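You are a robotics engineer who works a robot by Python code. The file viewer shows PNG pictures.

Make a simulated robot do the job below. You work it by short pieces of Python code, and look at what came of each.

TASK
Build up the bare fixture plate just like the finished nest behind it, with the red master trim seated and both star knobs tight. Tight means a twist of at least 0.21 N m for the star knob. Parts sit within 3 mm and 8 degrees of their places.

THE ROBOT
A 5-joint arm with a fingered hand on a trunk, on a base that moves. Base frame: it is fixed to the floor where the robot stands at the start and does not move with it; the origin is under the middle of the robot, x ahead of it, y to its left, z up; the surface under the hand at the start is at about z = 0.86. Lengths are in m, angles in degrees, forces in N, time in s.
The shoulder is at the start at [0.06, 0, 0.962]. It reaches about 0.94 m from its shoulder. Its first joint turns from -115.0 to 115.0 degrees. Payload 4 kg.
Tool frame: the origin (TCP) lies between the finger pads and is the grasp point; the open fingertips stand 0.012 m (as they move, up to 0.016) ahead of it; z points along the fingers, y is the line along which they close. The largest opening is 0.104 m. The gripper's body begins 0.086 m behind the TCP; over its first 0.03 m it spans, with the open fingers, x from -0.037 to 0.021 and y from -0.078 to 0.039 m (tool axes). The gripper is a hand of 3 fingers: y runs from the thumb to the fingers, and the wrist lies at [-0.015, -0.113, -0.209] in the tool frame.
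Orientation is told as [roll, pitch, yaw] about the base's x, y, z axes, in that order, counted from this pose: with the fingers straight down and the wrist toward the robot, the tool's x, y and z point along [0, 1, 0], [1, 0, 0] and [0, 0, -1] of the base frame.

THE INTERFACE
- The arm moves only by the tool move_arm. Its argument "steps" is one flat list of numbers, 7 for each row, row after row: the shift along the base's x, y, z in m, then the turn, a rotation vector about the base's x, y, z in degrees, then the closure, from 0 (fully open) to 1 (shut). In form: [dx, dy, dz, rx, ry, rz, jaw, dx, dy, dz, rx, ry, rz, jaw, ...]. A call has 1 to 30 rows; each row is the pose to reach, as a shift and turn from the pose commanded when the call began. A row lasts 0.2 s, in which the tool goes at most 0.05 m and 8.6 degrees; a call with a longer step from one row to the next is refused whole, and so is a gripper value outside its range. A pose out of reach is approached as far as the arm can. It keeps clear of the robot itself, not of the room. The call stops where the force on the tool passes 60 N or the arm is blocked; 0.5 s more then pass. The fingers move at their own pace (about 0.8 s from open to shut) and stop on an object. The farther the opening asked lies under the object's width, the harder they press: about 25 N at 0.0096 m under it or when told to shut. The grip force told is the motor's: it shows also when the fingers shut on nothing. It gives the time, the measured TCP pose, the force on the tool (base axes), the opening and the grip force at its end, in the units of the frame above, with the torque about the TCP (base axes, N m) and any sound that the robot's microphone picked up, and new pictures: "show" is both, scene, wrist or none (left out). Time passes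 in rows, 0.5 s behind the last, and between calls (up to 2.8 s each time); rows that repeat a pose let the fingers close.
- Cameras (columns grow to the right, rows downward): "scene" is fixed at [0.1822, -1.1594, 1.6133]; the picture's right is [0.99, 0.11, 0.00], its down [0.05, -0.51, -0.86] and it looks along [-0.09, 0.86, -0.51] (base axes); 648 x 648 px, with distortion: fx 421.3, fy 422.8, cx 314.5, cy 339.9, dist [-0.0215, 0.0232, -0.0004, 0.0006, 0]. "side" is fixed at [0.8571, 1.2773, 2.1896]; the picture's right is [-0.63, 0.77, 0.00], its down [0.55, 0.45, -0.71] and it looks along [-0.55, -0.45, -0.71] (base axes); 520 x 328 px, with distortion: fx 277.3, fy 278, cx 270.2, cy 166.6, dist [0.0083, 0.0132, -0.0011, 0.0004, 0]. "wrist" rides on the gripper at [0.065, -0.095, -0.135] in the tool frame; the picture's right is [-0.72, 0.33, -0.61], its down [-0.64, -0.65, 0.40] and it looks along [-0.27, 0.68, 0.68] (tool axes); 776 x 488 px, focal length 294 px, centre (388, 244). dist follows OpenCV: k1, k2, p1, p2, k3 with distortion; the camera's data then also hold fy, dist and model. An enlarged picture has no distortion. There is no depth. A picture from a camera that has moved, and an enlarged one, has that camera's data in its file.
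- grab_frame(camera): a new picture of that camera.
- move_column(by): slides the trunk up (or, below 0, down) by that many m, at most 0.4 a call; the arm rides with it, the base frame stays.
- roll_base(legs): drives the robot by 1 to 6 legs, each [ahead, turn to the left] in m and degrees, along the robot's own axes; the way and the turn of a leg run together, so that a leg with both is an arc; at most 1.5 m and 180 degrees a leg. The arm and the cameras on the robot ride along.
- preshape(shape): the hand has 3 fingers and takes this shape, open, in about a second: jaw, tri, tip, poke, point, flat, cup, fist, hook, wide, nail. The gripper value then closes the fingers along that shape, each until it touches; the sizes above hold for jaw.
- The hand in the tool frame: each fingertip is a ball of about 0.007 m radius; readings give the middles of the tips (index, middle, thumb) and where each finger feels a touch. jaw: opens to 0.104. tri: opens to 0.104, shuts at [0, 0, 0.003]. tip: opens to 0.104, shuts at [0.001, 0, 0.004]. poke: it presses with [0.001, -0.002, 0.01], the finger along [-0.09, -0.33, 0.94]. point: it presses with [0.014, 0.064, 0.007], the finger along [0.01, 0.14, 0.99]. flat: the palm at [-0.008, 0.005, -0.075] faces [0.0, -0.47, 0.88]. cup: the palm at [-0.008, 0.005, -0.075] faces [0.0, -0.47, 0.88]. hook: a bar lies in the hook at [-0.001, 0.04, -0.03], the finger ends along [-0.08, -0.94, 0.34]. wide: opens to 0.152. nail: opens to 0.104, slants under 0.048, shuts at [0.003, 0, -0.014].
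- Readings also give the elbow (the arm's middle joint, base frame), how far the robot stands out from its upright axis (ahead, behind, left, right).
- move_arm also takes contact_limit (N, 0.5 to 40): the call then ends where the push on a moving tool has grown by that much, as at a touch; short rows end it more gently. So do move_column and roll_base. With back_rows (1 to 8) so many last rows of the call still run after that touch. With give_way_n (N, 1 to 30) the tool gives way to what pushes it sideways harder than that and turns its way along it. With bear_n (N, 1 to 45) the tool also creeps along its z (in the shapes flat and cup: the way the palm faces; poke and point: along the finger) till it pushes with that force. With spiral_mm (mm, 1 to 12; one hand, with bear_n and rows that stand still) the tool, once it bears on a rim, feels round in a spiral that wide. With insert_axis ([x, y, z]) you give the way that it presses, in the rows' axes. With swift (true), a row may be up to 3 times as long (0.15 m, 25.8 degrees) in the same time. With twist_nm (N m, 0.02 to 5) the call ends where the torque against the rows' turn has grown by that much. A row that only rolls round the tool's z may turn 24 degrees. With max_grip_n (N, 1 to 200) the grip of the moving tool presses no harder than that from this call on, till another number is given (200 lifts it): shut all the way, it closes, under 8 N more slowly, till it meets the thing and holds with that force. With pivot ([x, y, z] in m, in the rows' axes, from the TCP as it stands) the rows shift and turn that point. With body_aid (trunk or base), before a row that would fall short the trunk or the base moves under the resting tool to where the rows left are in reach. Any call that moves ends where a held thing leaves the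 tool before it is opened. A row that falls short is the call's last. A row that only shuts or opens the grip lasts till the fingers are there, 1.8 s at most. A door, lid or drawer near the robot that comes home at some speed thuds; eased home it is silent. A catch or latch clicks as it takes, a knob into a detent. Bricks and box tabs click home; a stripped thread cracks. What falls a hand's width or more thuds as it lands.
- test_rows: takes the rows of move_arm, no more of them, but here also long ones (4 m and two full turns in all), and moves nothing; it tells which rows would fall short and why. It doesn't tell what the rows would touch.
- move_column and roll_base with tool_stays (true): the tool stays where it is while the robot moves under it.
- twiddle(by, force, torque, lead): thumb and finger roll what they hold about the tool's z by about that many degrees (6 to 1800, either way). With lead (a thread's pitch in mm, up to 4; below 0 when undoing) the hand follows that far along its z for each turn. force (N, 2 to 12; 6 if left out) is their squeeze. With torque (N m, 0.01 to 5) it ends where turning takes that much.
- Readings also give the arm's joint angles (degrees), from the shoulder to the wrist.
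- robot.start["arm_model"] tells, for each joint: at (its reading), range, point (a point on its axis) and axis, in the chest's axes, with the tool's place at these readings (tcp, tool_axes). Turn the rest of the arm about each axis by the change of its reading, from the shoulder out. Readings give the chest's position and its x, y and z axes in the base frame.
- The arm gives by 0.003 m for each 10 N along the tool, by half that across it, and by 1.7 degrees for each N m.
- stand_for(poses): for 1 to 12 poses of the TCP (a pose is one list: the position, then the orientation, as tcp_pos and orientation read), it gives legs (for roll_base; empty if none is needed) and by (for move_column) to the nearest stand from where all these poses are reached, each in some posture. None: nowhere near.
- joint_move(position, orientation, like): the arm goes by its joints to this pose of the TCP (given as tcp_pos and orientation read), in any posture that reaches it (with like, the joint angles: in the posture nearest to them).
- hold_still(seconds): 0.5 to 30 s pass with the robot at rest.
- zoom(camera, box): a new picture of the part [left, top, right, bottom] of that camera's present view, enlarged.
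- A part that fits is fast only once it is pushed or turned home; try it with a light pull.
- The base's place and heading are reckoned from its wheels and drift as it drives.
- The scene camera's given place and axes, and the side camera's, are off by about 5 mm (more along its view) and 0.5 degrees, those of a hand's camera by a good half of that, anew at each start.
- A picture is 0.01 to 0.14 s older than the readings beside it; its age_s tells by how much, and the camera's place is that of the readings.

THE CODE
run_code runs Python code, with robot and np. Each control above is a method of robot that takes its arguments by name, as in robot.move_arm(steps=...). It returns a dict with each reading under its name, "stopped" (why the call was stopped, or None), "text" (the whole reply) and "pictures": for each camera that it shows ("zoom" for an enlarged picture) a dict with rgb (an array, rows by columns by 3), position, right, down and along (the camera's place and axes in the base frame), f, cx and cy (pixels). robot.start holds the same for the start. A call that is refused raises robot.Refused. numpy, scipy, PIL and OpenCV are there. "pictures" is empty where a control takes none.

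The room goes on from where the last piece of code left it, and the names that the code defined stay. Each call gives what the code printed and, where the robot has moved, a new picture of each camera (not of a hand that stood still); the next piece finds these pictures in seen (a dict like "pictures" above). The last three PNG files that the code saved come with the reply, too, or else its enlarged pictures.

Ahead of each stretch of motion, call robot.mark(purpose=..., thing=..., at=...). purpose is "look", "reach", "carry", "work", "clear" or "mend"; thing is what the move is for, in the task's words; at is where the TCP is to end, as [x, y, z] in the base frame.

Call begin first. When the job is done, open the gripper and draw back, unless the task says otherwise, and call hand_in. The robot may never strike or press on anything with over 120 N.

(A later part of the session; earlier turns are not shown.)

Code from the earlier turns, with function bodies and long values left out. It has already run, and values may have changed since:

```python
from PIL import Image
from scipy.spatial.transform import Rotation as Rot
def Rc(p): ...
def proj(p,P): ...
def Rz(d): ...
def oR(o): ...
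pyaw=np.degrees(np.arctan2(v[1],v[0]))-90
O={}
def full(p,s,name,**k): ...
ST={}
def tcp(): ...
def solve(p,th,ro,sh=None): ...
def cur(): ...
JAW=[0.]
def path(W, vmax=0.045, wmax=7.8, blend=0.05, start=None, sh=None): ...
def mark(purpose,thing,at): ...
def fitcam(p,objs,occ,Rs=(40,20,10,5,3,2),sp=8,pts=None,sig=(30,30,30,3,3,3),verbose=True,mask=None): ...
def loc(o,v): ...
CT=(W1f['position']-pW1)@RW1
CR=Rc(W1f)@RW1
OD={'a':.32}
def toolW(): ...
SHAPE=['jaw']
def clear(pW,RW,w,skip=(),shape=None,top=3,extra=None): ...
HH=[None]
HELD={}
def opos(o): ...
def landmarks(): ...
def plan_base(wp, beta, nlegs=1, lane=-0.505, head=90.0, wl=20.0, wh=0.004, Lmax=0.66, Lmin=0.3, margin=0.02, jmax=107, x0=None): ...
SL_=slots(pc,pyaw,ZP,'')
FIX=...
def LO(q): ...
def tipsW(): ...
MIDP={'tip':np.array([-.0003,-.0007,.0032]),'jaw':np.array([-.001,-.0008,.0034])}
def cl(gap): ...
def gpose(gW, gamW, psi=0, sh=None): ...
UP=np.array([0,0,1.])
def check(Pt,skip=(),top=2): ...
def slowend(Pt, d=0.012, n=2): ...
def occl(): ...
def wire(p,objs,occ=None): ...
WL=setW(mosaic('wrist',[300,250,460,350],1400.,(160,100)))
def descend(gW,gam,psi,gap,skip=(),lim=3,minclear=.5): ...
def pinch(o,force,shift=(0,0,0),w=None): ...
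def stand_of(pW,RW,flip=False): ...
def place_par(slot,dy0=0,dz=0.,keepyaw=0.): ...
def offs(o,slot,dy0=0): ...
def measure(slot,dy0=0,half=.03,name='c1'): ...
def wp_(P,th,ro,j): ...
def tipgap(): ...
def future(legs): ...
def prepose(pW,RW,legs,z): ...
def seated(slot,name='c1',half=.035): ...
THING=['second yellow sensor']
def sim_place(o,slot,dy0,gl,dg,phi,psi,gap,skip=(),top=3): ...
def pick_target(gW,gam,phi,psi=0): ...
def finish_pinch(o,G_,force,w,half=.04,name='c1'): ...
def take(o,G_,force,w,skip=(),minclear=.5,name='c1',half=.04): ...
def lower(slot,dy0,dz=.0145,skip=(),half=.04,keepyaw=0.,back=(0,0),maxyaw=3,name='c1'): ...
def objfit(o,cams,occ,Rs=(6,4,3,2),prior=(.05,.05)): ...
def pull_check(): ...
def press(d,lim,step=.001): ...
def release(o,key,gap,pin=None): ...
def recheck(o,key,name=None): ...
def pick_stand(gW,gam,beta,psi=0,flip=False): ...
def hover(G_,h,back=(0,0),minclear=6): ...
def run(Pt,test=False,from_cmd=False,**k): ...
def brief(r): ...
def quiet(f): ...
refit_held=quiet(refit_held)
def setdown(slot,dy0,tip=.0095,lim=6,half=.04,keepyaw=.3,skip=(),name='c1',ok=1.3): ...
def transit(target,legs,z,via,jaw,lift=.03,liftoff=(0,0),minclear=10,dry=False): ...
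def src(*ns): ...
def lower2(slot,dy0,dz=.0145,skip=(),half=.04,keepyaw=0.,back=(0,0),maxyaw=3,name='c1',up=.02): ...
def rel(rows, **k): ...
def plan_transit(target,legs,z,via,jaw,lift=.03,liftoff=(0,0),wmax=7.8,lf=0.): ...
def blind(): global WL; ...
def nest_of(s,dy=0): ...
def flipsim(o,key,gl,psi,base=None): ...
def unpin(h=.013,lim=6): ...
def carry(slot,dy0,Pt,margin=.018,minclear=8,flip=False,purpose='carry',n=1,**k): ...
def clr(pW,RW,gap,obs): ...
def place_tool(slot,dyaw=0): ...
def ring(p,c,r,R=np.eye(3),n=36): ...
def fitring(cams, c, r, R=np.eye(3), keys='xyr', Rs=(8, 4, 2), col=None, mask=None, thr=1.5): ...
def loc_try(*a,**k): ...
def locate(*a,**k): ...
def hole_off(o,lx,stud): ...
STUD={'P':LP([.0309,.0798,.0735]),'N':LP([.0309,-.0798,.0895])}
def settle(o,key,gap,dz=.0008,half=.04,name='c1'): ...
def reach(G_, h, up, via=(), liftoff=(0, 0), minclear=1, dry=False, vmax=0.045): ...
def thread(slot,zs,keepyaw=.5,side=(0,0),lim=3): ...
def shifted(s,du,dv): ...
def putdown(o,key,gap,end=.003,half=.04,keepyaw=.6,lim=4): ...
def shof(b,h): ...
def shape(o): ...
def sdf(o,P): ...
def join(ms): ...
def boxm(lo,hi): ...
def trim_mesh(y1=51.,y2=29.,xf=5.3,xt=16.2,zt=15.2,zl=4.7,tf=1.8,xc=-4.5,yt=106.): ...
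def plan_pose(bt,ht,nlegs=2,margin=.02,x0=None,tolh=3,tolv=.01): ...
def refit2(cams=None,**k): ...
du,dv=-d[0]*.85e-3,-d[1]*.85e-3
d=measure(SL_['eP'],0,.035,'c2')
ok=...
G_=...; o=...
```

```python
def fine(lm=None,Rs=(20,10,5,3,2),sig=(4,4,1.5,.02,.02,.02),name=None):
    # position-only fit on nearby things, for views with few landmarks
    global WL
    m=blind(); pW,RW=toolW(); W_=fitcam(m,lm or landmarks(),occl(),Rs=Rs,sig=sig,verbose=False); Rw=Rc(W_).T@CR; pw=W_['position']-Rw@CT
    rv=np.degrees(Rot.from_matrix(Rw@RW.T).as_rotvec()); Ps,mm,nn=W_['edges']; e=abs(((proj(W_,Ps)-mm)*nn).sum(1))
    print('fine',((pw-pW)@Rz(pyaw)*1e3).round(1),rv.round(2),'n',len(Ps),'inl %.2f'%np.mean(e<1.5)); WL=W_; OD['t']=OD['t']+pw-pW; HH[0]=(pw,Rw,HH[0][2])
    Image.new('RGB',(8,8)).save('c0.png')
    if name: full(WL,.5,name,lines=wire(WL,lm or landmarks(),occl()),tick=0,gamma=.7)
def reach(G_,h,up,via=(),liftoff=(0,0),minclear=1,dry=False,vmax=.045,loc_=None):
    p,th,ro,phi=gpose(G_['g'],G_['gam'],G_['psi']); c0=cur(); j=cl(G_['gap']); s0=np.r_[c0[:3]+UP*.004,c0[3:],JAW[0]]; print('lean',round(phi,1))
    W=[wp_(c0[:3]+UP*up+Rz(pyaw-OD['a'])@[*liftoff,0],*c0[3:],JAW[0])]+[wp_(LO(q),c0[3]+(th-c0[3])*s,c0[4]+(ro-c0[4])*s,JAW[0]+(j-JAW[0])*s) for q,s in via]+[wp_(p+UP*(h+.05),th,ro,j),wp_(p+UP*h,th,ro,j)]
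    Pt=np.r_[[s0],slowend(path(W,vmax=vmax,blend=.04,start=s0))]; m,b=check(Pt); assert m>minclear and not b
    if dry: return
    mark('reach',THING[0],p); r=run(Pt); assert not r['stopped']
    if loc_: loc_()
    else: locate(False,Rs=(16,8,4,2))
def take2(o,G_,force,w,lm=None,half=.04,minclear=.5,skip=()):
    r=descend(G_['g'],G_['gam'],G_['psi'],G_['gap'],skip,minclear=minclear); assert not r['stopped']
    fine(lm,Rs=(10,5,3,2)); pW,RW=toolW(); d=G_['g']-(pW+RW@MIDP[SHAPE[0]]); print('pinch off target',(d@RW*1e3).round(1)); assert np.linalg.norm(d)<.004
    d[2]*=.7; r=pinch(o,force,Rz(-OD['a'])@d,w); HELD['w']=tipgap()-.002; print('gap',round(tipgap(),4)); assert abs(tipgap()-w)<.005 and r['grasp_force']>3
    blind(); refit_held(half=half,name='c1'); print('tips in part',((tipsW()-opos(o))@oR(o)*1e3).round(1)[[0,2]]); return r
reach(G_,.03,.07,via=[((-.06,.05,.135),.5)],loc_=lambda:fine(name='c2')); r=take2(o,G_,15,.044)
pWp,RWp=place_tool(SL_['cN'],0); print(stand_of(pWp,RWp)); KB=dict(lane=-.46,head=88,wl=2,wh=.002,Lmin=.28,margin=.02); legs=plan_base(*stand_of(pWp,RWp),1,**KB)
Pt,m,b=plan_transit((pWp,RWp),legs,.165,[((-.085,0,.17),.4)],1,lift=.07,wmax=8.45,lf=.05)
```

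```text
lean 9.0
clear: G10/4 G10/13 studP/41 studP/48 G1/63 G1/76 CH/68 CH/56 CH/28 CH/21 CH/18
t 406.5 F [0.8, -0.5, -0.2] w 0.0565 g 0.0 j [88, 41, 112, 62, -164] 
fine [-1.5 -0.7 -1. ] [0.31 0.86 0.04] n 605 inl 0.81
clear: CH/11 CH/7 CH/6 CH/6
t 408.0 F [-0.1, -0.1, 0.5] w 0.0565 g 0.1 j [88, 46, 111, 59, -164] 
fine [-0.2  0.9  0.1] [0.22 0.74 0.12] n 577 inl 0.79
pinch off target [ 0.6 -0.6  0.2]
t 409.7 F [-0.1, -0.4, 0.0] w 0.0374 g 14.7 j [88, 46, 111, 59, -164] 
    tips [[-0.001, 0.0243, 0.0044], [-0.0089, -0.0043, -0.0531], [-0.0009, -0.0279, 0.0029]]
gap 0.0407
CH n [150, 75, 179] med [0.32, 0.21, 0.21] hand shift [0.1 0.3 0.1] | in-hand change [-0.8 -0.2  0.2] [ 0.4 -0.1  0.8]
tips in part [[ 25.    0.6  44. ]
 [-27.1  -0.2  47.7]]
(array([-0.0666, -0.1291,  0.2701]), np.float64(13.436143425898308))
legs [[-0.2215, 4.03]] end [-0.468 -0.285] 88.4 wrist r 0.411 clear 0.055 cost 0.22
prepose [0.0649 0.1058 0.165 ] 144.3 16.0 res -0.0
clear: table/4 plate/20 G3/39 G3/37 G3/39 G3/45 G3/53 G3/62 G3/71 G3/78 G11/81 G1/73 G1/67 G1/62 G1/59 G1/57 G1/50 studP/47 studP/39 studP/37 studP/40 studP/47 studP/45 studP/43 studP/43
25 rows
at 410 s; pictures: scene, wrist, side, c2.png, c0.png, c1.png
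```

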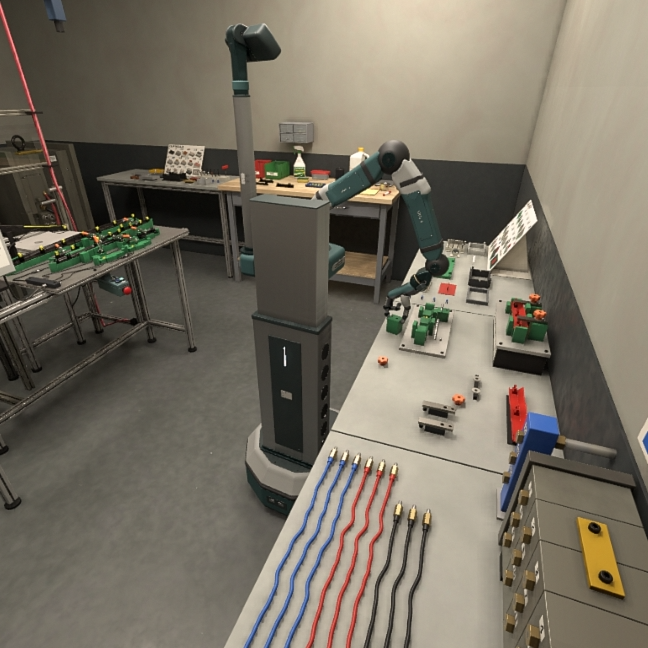

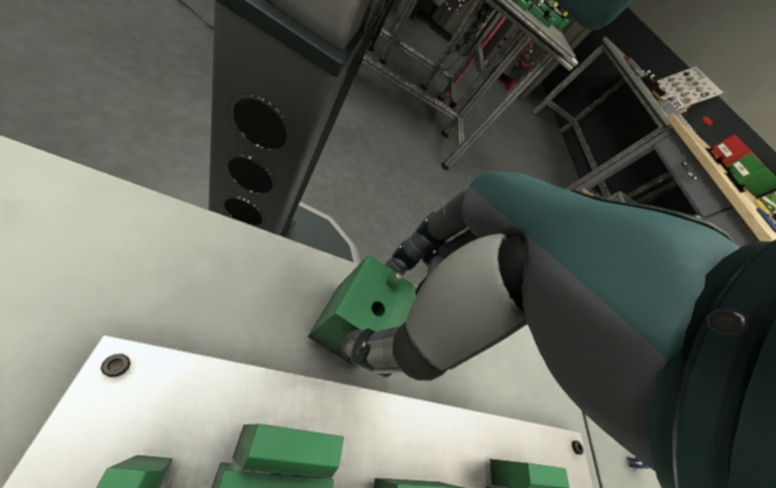

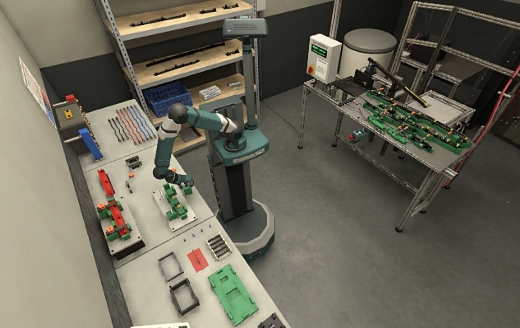

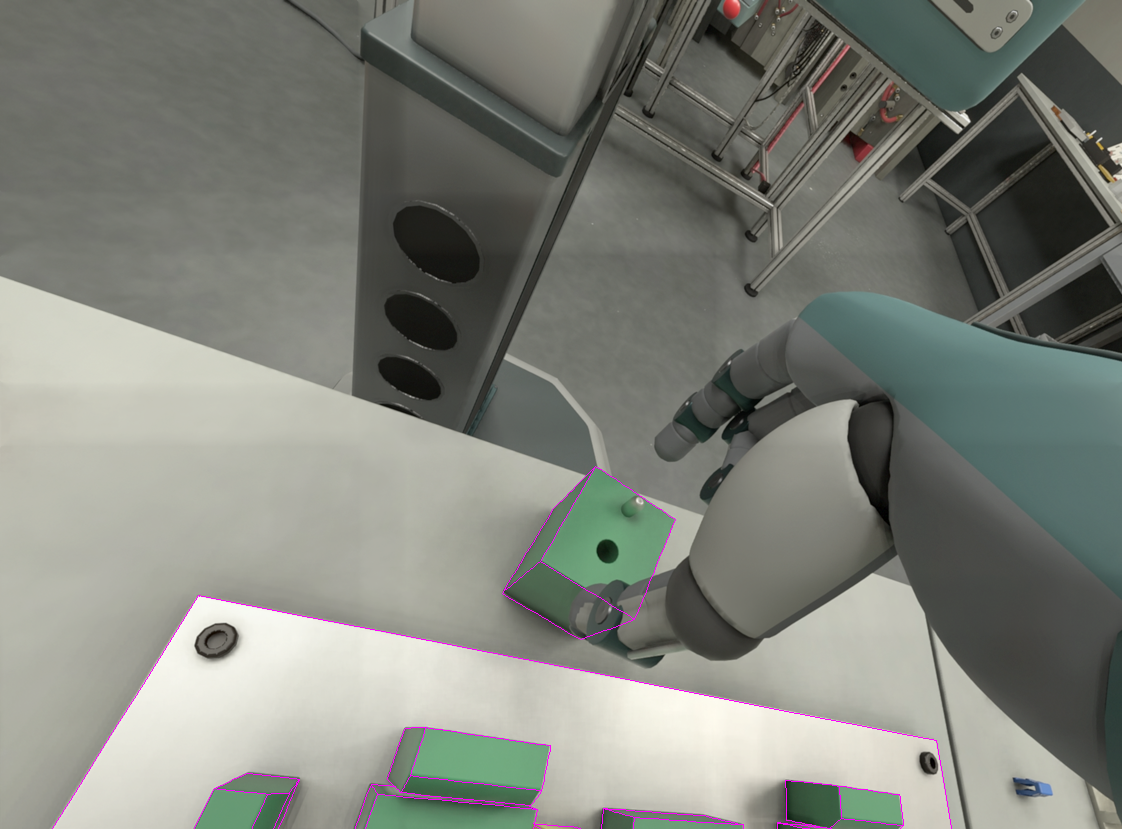

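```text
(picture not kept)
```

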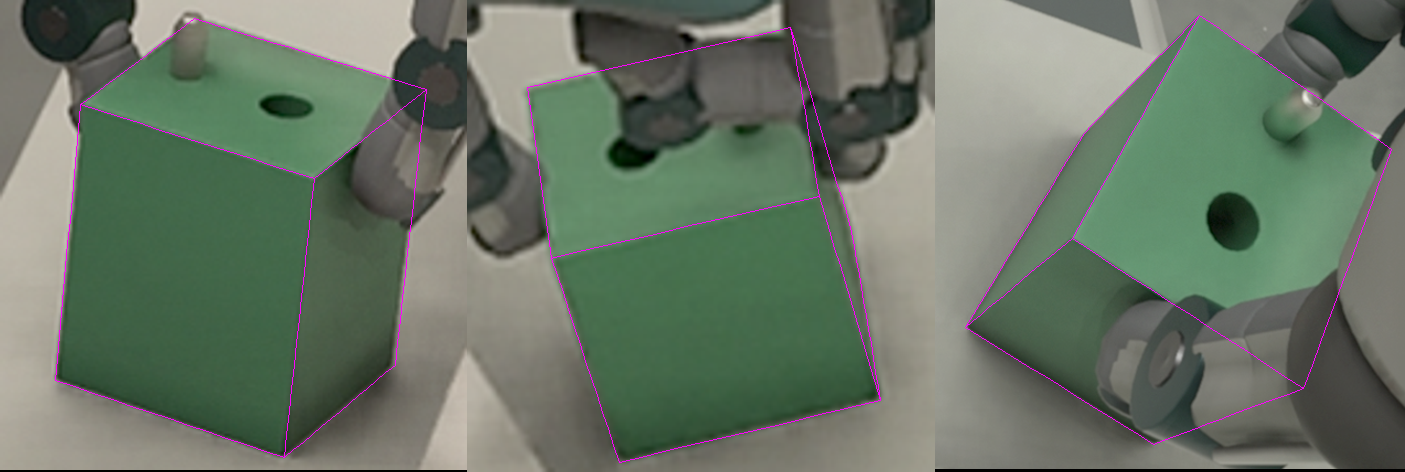

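```python
assert m>2 and not b; carry(SL_['cN'],0,Pt,**KB); d=offs(o,SL_['cN'])
p,th,ro,dy=place_par(SL_['cN'],0,.082); assert abs(dy)<2.5; h=cur()[2]-p[2]; print(h)
Pt=np.array([wp_(p+UP*z,th,ro,1) for z in(h-.002,h*.6,h*.3,.003,0)]); r=run(Pt); measure(SL_['cN'],0,.045,None); refit_held(name='c1',half=.045); d=offs(o,SL_['cN']); dh=hole_off(o,-.0061,STUD['N'])
```

```text
t 415.2 F [0.3, 0.2, -0.6] w 0.0374 g 15.4 j [75, 26, 120, -2, 16] 
tool corr [ 2.4 -0.1 -0. ] [ 0.24  0.12 -0.08] dz 0.0 base [-0.4515 -0.0627] 84.3
CH n [147, 95, 181] med [0.34, 0.21, 0.18] hand shift [-1.2 -0.  -0.2] | in-hand change [-0.2 -0.6 -0. ] [ 0.8  0.4 -1.7]
CH n [139, 96, 181] med [0.27, 0.15, 0.17] hand shift [-0.2  0.1  0. ] | in-hand change [-0.  0.  0.] [ 0.  0. -0.]
(array([-0.0697, -0.1233,  0.2697]), np.float64(10.789848484061224))
legs [[-0.1962, 3.73]] end [-0.466 -0.258] 88.0 wrist r 0.401 clear 0.052 cost 0.2
drive: hand (27.3, 'studN') base [57, 81, 110, 138, 124, 103]
t 417.0 F [-0.1, 0.3, -1.6] w 0.0376 g 15.2 j [75, 26, 120, -2, 16] 
    base by wheels [-0.468 -0.254] 87.9
tool corr [ 1.3  0.  -1.7] [ 0.33 -0.06  0.22] dz -1.9 base [-0.4657 -0.2565] 88.1
CH n [161, 104, 183] med [0.16, 0.25, 0.2] hand shift [-0.4  0.7  0.1] | in-hand change [ 0.8 -0.1 -0.1] [0.  0.4 1.2]
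yaw left -1.017185311927902 [(0.8, 'SH', 40), (6.3, 'studN', 24), (14.4, 'G11', 40)]
off slot mm [  1.7  26.3 103. ] yaw 0.3 lean u,v [ 0.8 -0.8]
0.02101016565532876
t 418.5 F [0.5, -0.3, -0.3] w 0.0376 g 14.6 j [77, 28, 122, -6, 15] 
tool corr [-0.   0.8 -0.1] [ 0.24 -0.08 -0.03] dz -1.9 base [-0.4654 -0.2547] 88.04
CH n [167, 101, 184] med [0.24, 0.21, 0.19] hand shift [-0.2  0.2  0.2] | in-hand change [0.1 0.  0.1] [0.  0.1 0. ]
off slot mm [-0.1  1.4 81.7] yaw -1.1 lean u,v [ 0.  -0.2]
CH n [164, 102, 184] med [0.23, 0.22, 0.17] hand shift [-0.1  0.1  0.1] | in-hand change [-0.   0.1  0.1] [ 0.  0. -0.]
off slot mm [-0.1  1.5 81.7] yaw -1.1 lean u,v [ 0.1 -0.2]
hole off stud tip [-0.2  1.6  4.2]
at 418 s; pictures: scene, wrist, side, c0.png, c1.png
```

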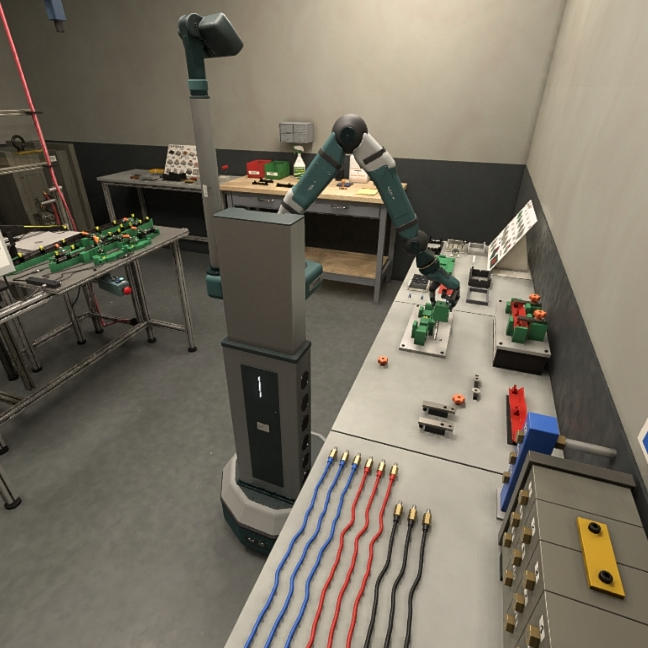

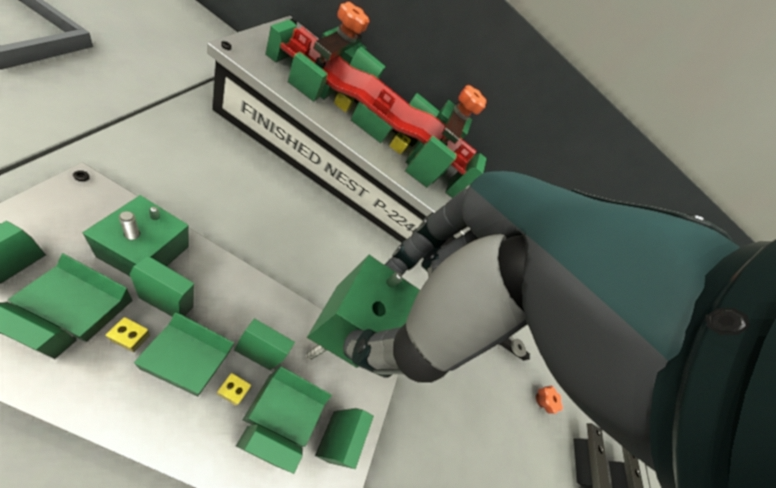

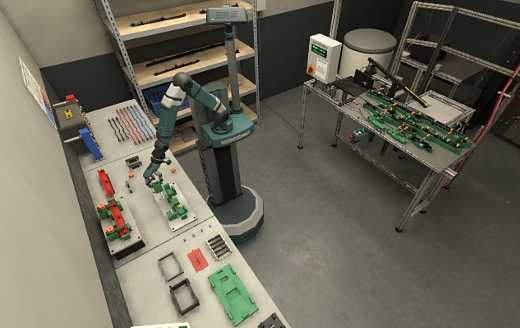

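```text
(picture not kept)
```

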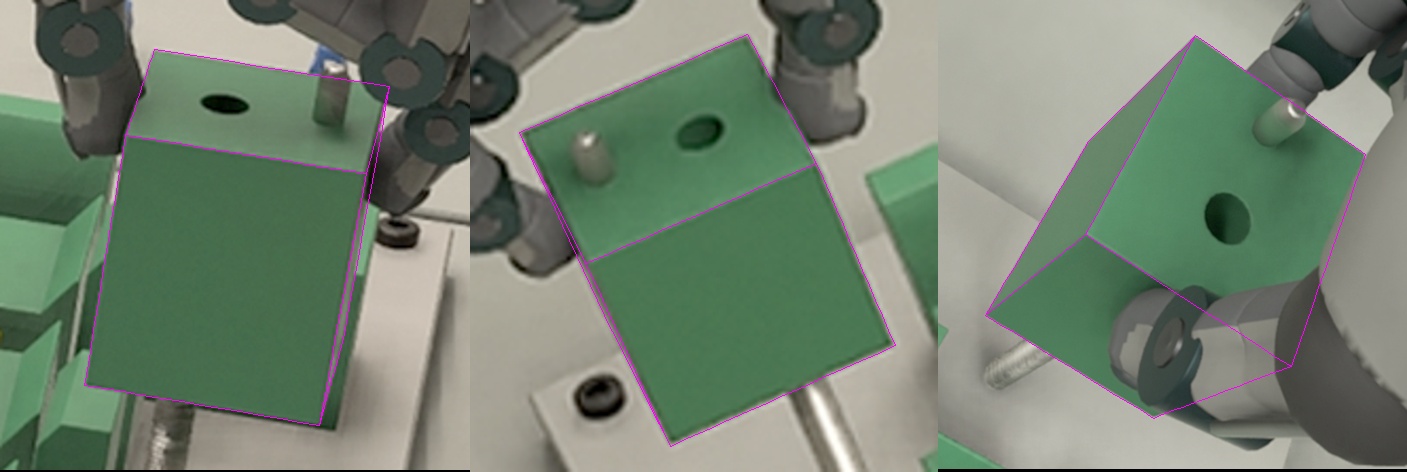

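```python
mark('work',THING[0],tcp()[0]-UP*.077); du,dv=.0002,-.0013
r=rel([(du,dv,-z) for z in(.0005,.002,.0035,.005,.0065,.008,.0105,.014,.019,.024,.029,.034,.039,.044,.049,.054,.059,.064,.068,.071,.073,.0745,.076,.0775)],contact_limit=6)
d=measure(SL_['cN'],0,.045,'c2')
if d[2]<6.5: print(settle(o,'cN',.052,half=.045))
```

```text
t 423.6 F [0.2, -0.1, -1.4] w 0.0377 g 14.9 j [78, 40, 121, -16, 14] 
tool corr [ 0.5 -1.6  2. ] [ 0.08 -0.1  -0.01] dz 0.5 base [-0.4652 -0.256 ] 88.04
CH n [129, 72, 133] med [0.27, 0.3, 0.17] hand shift [ 0.1 -0.1  0.1] | in-hand change [ 1.2 -0.4 -0.1] [0.1 1.  0.9]
off slot mm [-0.4 -0.1  5.1] yaw -2.1 lean u,v [ 0.3 -1.2]
t 425.1 F [-0.7, 0.3, -1.4] w 0.0521 g 0.1 j [78, 40, 120, -16, 14] 
tool corr [-0.9 -0.6  0.3] [ 0.09 -0.12  0.01] dz 0.9 base [-0.466  -0.2569] 88.05
CH n [158, 94, 137] med [0.36, 0.31, 0.19] hand shift [0.  0.  0.1]
off slot mm [ 0.2 -0.1 -0.2] yaw -0.9 lean u,v [ 0.3 -0.2]
True
at 425 s; pictures: scene, wrist, side, c2.png, c0.png, c1.png
```

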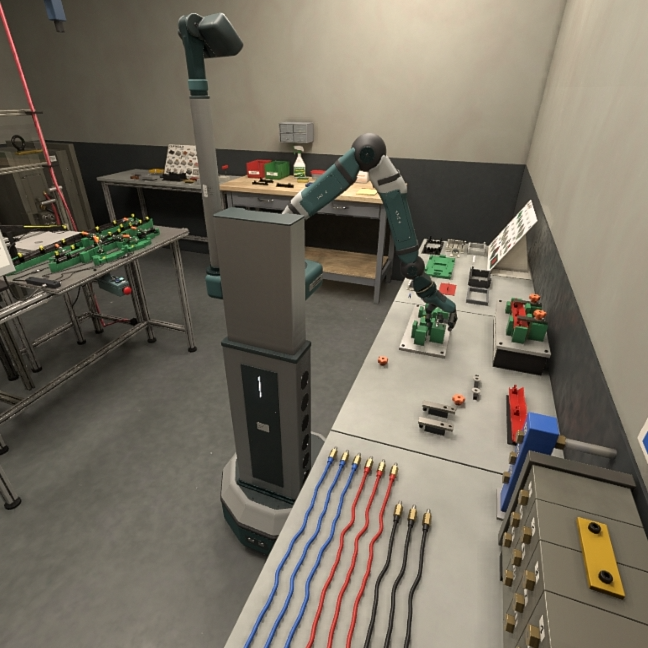

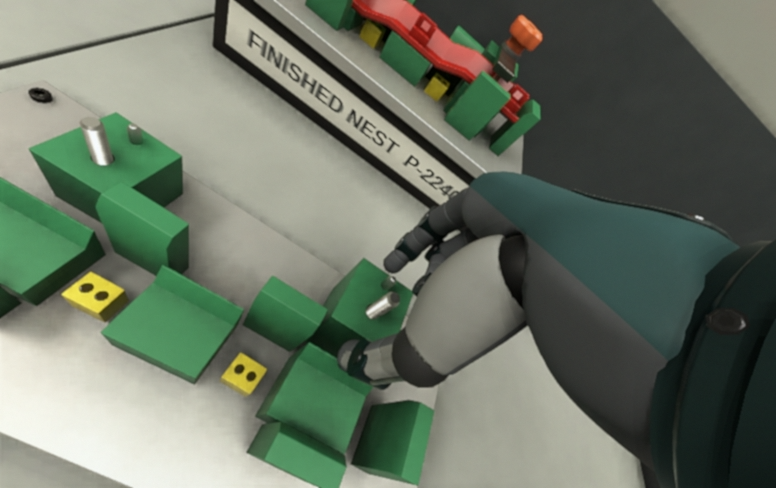

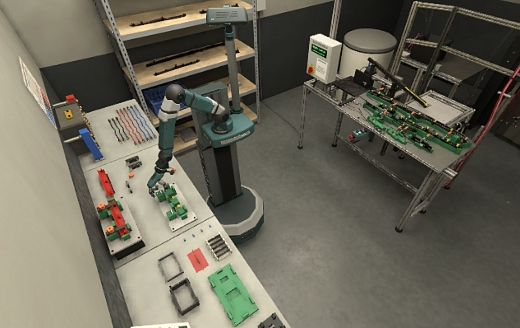

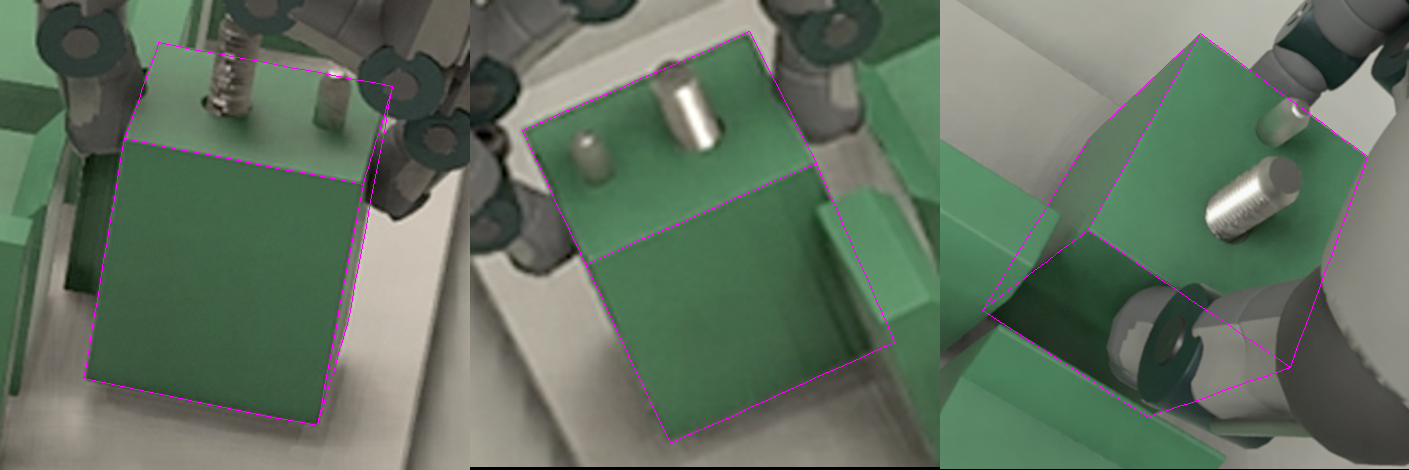

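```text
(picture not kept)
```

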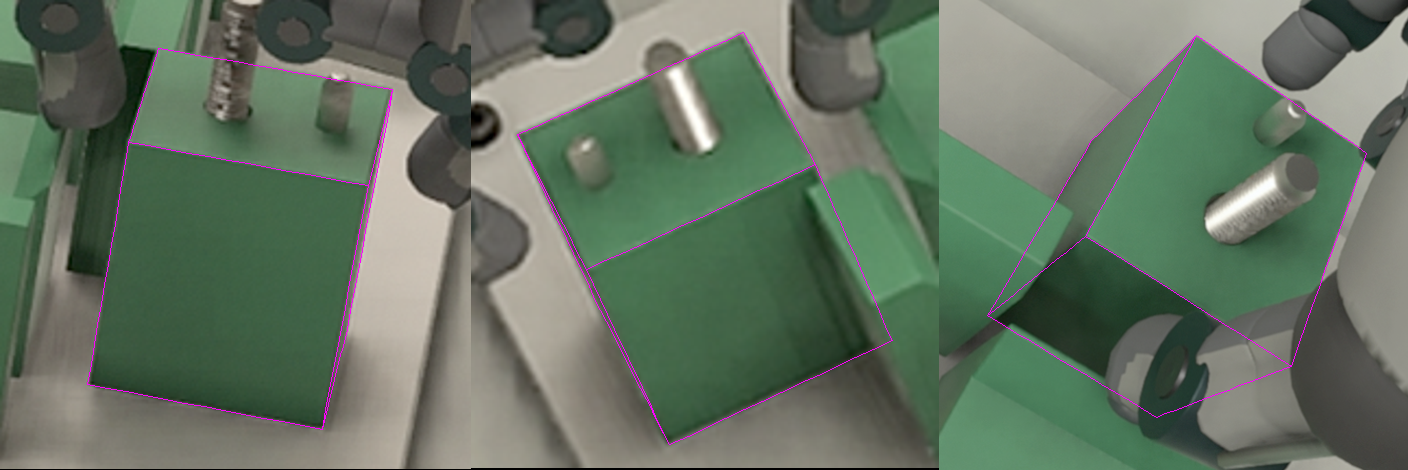

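```python
for n in ['reach','plan_transit','hover','take','take2','carry','lower2','thread','putdown','setdown','settle','release','descend','pinch','attach','tipgap']:
    try:
        src(n)
    except Exception as e:
        print(n,'ERR',e)
```

```text
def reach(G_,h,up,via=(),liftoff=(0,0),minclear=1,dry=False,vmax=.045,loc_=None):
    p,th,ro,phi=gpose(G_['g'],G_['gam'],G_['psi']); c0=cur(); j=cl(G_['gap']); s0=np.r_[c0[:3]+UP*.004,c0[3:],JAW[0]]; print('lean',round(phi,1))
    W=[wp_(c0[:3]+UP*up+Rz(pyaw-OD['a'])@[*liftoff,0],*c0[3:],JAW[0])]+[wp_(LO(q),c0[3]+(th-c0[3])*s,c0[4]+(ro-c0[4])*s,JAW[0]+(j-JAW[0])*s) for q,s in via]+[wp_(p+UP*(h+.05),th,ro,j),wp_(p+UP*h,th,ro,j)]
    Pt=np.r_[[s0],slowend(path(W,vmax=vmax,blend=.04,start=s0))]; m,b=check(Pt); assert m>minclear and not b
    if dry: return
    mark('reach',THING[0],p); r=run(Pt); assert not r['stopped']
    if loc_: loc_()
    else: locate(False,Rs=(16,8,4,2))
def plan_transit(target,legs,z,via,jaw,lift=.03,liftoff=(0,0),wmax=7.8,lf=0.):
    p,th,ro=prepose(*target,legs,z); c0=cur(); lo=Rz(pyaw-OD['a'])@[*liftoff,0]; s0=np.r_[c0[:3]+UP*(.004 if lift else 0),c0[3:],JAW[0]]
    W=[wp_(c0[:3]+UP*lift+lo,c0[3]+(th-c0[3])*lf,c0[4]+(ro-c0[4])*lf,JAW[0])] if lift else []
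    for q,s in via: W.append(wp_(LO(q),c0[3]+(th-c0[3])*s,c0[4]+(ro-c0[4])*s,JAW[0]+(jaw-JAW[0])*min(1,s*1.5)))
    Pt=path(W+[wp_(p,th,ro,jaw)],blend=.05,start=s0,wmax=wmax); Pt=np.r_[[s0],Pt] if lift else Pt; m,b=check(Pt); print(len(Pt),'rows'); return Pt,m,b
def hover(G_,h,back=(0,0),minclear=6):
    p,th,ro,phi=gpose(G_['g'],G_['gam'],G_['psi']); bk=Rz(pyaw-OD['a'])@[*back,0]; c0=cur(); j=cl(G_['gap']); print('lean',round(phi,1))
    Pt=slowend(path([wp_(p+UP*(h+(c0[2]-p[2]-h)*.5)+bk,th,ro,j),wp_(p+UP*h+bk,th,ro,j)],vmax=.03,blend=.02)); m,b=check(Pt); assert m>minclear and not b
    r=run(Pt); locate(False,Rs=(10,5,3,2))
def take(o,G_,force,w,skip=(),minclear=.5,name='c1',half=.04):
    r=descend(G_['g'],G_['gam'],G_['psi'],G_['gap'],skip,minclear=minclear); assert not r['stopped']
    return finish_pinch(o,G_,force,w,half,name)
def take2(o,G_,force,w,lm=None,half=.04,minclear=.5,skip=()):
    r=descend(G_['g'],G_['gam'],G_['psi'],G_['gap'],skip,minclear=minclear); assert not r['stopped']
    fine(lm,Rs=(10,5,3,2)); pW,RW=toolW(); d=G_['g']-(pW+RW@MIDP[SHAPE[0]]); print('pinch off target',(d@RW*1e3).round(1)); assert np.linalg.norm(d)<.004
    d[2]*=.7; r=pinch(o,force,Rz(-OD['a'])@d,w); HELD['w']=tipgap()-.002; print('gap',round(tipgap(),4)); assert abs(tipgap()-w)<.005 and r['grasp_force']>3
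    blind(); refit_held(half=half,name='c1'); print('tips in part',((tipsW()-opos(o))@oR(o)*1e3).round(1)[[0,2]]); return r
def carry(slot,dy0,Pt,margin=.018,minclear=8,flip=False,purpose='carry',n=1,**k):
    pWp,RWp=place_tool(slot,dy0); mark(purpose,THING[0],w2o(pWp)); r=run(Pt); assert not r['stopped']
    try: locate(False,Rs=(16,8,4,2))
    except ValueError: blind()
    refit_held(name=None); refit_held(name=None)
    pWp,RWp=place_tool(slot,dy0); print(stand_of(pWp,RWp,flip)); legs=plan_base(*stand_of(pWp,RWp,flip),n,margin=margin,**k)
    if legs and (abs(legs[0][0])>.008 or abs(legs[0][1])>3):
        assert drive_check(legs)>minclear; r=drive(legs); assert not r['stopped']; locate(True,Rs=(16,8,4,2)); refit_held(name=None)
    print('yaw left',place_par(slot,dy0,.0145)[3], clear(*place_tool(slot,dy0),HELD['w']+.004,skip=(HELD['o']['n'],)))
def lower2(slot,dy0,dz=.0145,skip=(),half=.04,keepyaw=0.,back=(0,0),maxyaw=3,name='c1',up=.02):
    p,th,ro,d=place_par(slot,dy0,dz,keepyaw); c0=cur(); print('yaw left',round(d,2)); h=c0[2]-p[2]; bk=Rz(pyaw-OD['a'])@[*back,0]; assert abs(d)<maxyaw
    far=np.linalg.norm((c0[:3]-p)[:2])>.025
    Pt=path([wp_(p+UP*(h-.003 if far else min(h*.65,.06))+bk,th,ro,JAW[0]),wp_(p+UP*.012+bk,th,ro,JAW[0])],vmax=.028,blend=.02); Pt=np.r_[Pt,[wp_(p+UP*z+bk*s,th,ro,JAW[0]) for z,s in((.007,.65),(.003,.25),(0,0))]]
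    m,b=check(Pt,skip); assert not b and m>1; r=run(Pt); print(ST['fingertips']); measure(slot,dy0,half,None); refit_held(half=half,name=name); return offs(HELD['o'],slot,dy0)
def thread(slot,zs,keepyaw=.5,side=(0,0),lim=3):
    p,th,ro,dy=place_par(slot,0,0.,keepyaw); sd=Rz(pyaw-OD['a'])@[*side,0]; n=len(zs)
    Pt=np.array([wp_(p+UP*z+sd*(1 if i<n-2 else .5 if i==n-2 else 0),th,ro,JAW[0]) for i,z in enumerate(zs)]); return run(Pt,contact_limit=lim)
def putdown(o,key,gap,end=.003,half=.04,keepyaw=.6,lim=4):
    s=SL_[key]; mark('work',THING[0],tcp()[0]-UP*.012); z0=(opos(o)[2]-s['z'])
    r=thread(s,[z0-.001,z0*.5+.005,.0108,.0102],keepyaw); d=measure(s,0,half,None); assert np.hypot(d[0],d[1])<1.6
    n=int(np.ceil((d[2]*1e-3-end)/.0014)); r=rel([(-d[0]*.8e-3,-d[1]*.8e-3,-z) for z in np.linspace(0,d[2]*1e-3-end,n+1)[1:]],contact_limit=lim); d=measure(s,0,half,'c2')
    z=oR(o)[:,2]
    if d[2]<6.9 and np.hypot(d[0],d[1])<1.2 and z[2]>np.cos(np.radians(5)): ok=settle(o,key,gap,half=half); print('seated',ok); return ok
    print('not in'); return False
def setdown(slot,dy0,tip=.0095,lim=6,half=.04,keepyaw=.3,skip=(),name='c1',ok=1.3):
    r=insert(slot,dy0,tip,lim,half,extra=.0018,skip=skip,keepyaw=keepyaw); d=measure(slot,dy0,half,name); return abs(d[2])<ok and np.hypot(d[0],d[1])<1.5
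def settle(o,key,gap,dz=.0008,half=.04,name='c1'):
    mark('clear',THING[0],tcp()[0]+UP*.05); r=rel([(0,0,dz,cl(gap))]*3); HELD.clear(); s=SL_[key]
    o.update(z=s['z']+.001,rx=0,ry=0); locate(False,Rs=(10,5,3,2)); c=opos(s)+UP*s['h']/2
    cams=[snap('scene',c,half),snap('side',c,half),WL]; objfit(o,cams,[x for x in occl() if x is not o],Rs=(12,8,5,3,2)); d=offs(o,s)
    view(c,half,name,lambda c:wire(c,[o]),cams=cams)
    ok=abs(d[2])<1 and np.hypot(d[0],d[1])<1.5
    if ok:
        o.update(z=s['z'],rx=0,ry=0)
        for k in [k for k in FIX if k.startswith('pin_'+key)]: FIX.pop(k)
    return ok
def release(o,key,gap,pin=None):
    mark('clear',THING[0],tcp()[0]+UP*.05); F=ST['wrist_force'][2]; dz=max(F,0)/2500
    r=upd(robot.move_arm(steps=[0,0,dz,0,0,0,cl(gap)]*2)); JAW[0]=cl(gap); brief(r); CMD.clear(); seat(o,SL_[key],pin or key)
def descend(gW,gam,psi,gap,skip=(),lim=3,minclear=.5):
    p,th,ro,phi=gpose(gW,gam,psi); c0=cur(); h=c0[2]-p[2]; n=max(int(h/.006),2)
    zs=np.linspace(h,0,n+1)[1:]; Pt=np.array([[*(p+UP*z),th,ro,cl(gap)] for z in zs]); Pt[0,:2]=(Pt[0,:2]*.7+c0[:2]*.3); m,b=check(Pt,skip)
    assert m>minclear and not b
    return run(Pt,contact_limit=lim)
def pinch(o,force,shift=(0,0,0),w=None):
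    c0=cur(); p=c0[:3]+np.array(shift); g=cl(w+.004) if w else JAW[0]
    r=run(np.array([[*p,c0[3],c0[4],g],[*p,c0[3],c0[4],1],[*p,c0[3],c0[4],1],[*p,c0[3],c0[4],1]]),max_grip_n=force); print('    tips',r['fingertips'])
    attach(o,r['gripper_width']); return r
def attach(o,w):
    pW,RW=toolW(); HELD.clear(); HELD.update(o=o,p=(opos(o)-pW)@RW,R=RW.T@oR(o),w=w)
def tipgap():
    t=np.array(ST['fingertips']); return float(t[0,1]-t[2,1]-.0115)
at 425 s; pictures: none, as the robot has not moved
```

```python
for n in ['finish_pinch','refit_held','measure','offs','place_tool','place_par','gpose','gam_for','shof','pick_stand','stand_of','plan_base','plan_pose','drive_check','drive','prepose','future','check','clear','hand','locate','fine','view','snap','occl','objfit','fit']:
    try:
        src(n)
    except Exception as e:
        print(n,'ERR',e)
```

```text
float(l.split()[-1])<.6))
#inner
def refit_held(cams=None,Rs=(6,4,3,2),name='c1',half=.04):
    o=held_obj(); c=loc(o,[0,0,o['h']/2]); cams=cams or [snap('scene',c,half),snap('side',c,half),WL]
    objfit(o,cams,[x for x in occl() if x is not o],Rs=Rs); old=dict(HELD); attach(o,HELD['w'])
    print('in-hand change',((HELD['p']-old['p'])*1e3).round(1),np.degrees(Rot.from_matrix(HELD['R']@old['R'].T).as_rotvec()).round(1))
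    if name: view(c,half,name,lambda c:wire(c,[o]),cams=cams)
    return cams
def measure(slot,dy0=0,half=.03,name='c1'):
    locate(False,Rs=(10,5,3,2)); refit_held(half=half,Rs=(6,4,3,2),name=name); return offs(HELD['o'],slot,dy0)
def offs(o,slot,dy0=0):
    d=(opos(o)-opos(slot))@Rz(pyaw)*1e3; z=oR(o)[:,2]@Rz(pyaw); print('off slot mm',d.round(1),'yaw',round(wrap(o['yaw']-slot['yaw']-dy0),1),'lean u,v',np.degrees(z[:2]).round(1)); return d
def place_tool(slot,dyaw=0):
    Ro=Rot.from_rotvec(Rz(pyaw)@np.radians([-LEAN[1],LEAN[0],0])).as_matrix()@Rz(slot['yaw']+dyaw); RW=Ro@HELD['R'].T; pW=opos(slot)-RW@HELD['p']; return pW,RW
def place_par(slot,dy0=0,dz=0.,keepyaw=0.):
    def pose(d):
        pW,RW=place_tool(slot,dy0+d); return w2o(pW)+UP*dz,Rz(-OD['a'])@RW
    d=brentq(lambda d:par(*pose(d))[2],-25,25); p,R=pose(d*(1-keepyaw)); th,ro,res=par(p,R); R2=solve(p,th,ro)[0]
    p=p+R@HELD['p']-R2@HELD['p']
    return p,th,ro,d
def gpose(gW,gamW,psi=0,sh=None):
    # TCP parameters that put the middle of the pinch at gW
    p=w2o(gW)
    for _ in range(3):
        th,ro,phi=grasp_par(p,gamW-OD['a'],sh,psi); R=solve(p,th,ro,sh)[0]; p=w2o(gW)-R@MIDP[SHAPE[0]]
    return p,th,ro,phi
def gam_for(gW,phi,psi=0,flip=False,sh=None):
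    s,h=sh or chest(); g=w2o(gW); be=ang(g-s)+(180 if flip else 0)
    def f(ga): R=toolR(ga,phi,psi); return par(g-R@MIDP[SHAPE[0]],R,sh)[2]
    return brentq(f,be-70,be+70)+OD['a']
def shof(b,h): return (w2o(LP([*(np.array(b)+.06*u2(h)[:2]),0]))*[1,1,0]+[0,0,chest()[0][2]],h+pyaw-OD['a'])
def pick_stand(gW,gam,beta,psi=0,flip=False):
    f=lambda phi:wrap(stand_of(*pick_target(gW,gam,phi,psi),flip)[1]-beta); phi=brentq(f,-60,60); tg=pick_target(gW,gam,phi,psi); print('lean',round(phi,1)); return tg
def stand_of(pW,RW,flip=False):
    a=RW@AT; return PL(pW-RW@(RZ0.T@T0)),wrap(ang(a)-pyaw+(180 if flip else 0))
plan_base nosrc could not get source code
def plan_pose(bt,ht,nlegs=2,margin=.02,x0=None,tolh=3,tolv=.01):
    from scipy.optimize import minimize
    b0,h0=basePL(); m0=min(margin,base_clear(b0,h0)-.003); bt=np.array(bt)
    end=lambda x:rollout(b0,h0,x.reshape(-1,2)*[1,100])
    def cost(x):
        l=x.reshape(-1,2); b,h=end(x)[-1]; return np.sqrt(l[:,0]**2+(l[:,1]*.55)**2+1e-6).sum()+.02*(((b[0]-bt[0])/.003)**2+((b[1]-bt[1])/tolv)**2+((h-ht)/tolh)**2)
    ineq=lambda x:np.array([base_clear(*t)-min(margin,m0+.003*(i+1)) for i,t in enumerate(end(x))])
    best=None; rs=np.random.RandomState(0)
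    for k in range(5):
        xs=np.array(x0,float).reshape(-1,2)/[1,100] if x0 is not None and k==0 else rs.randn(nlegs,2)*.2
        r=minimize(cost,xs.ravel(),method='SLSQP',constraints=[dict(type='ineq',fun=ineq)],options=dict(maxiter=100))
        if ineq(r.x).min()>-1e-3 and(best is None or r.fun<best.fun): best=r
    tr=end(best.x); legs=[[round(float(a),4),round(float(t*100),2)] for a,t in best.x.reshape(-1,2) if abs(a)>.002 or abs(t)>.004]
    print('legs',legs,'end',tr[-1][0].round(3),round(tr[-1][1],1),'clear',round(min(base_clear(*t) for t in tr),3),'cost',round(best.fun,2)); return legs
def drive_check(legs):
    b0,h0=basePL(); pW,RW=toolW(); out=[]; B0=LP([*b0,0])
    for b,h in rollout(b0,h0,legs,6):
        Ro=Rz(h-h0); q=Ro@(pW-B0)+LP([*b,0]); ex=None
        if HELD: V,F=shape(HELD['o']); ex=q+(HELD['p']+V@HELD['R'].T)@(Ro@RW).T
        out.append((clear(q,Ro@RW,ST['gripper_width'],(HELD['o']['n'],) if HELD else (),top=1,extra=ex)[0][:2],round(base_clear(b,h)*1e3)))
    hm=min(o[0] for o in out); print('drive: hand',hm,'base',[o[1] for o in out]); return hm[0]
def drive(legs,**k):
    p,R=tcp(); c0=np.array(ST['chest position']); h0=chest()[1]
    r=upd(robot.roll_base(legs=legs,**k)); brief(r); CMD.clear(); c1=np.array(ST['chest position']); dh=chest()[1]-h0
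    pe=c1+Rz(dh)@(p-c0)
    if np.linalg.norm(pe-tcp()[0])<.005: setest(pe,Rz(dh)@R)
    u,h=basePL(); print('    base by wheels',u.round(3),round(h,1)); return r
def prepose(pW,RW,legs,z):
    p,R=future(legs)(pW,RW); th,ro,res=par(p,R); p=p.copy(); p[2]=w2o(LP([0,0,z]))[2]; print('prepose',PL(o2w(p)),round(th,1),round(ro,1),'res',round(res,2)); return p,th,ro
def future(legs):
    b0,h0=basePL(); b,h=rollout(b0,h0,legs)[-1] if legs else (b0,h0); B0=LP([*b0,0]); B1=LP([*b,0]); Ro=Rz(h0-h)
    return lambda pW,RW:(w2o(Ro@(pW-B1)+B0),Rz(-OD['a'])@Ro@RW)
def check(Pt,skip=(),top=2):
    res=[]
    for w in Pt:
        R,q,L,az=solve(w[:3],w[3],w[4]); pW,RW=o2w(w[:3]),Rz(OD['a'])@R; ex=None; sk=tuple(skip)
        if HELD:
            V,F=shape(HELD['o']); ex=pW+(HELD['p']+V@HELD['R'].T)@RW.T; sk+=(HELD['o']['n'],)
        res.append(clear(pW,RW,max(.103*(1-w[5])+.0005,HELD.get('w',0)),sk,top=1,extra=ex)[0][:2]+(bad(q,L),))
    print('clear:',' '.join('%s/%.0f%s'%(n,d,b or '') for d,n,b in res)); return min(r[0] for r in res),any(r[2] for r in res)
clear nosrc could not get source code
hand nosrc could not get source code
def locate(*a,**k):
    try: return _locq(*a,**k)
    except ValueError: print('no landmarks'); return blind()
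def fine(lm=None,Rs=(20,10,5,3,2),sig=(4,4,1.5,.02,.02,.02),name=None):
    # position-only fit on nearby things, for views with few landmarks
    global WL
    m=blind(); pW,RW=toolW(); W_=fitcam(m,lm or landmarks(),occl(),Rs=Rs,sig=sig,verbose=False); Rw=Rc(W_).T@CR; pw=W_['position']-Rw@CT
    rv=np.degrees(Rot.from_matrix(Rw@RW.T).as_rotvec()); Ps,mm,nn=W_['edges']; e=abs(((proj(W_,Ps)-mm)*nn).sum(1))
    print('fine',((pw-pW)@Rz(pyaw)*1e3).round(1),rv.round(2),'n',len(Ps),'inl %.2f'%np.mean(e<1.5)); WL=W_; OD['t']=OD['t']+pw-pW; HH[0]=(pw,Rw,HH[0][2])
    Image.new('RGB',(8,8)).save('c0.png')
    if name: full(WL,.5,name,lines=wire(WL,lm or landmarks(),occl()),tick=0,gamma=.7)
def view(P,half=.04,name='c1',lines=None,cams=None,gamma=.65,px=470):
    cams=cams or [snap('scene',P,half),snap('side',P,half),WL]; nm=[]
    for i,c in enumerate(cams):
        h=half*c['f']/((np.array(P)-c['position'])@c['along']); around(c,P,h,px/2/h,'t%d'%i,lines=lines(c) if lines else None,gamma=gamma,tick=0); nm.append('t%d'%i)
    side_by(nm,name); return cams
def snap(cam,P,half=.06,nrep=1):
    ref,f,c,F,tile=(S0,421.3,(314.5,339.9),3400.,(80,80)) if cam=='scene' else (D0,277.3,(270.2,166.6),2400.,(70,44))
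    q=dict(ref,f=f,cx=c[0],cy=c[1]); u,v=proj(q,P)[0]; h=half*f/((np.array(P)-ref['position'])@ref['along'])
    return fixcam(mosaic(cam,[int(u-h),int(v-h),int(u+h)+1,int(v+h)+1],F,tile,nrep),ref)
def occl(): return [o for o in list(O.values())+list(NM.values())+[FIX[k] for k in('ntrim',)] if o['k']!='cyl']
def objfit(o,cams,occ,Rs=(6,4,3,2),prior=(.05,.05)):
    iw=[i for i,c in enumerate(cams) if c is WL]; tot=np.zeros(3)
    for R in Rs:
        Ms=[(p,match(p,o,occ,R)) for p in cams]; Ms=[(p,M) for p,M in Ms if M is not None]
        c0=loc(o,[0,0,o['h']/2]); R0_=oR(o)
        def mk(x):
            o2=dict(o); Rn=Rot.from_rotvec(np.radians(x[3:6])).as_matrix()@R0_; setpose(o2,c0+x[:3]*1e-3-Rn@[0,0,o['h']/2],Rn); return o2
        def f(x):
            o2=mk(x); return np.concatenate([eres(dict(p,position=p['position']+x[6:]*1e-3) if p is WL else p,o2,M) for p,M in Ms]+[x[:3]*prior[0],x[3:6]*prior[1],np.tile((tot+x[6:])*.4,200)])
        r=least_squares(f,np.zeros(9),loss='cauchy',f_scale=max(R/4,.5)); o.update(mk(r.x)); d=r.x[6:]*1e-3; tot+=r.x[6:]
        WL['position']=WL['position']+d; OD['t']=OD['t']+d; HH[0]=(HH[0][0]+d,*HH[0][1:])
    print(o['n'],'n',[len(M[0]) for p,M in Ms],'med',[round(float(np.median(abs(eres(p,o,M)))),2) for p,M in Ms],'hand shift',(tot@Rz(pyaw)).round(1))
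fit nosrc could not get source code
at 425 s; pictures: none, as the robot has not moved
```

```python
print(list(FIX.keys())); print(list(O.keys())); print(ST['text'][:1500])
from PIL import Image
a=robot.grab_frame(camera='scene')['pictures']['scene']['rgb']; Image.fromarray(a).resize((1100,1100),Image.LANCZOS).save('a.png')
a=robot.grab_frame(camera='side')['pictures']['side']['rgb']; Image.fromarray(a).resize((1300,820),Image.LANCZOS).save('b.png')
a=robot.grab_frame(camera='wrist')['pictures']['wrist']['rgb']; Image.fromarray(a).resize((1164,732),Image.LANCZOS).save('c.png')
```

```text
['table', 'wall', 'plate', 'riser', 'ntrim', 'nest', 'nknobs', 'manifold', 'mould', 'studP', 'studN', 'trim', 'bar1', 'bar2', 'wrail', 'K1', 'K2', 'other', 'nplate']
['G2', 'G3', 'G7', 'G10', 'SM', 'SL', 'SH', 'CL', 'CH', 'Y1', 'G1', 'Y2', 'G11', 'TR']
time_s: 425.1
tcp_pos: [0.4767, 0.0886, 0.9261]
orientation: [8.5, 1.7, -19.7]
wrist_force: [-0.7, 0.3, -1.4]
mean force: [-0.07, 0.01, -0.23]
ft_torque: [0.02, -0.01, 0.01]
gripper_width: 0.0521
grasp_force: 0.1
shape: tip
fingertips: [[0.0006, 0.0331, 0.004], [-0.0096, -0.0035, -0.0478], [0.0003, -0.0333, 0.0032]]
joint angles: [77.7, 39.6, 0.0, 120.5, 0.0, -16.2, 14.4]
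elbow: [0.2058, 0.1039, 1.4571]
joints allow a turn about the tool's z of: [0.0, 0.0]
trunk travel left (down, up): [-0.731, 0.259]
robot x, y, heading: [-0.0576, 0.0806, 69.4]
stands out: [0.286, 0.286, 0.326, 0.553]
chest position: [-0.0581, 0.0821, 1.2178]
chest axes: [[0.351, 0.9364, 0.0], [-0.9364, 0.351, 0.0001], [0.0001, 0.0, 1.0]]
at 425 s; pictures: a.png, b.png, c.png
```

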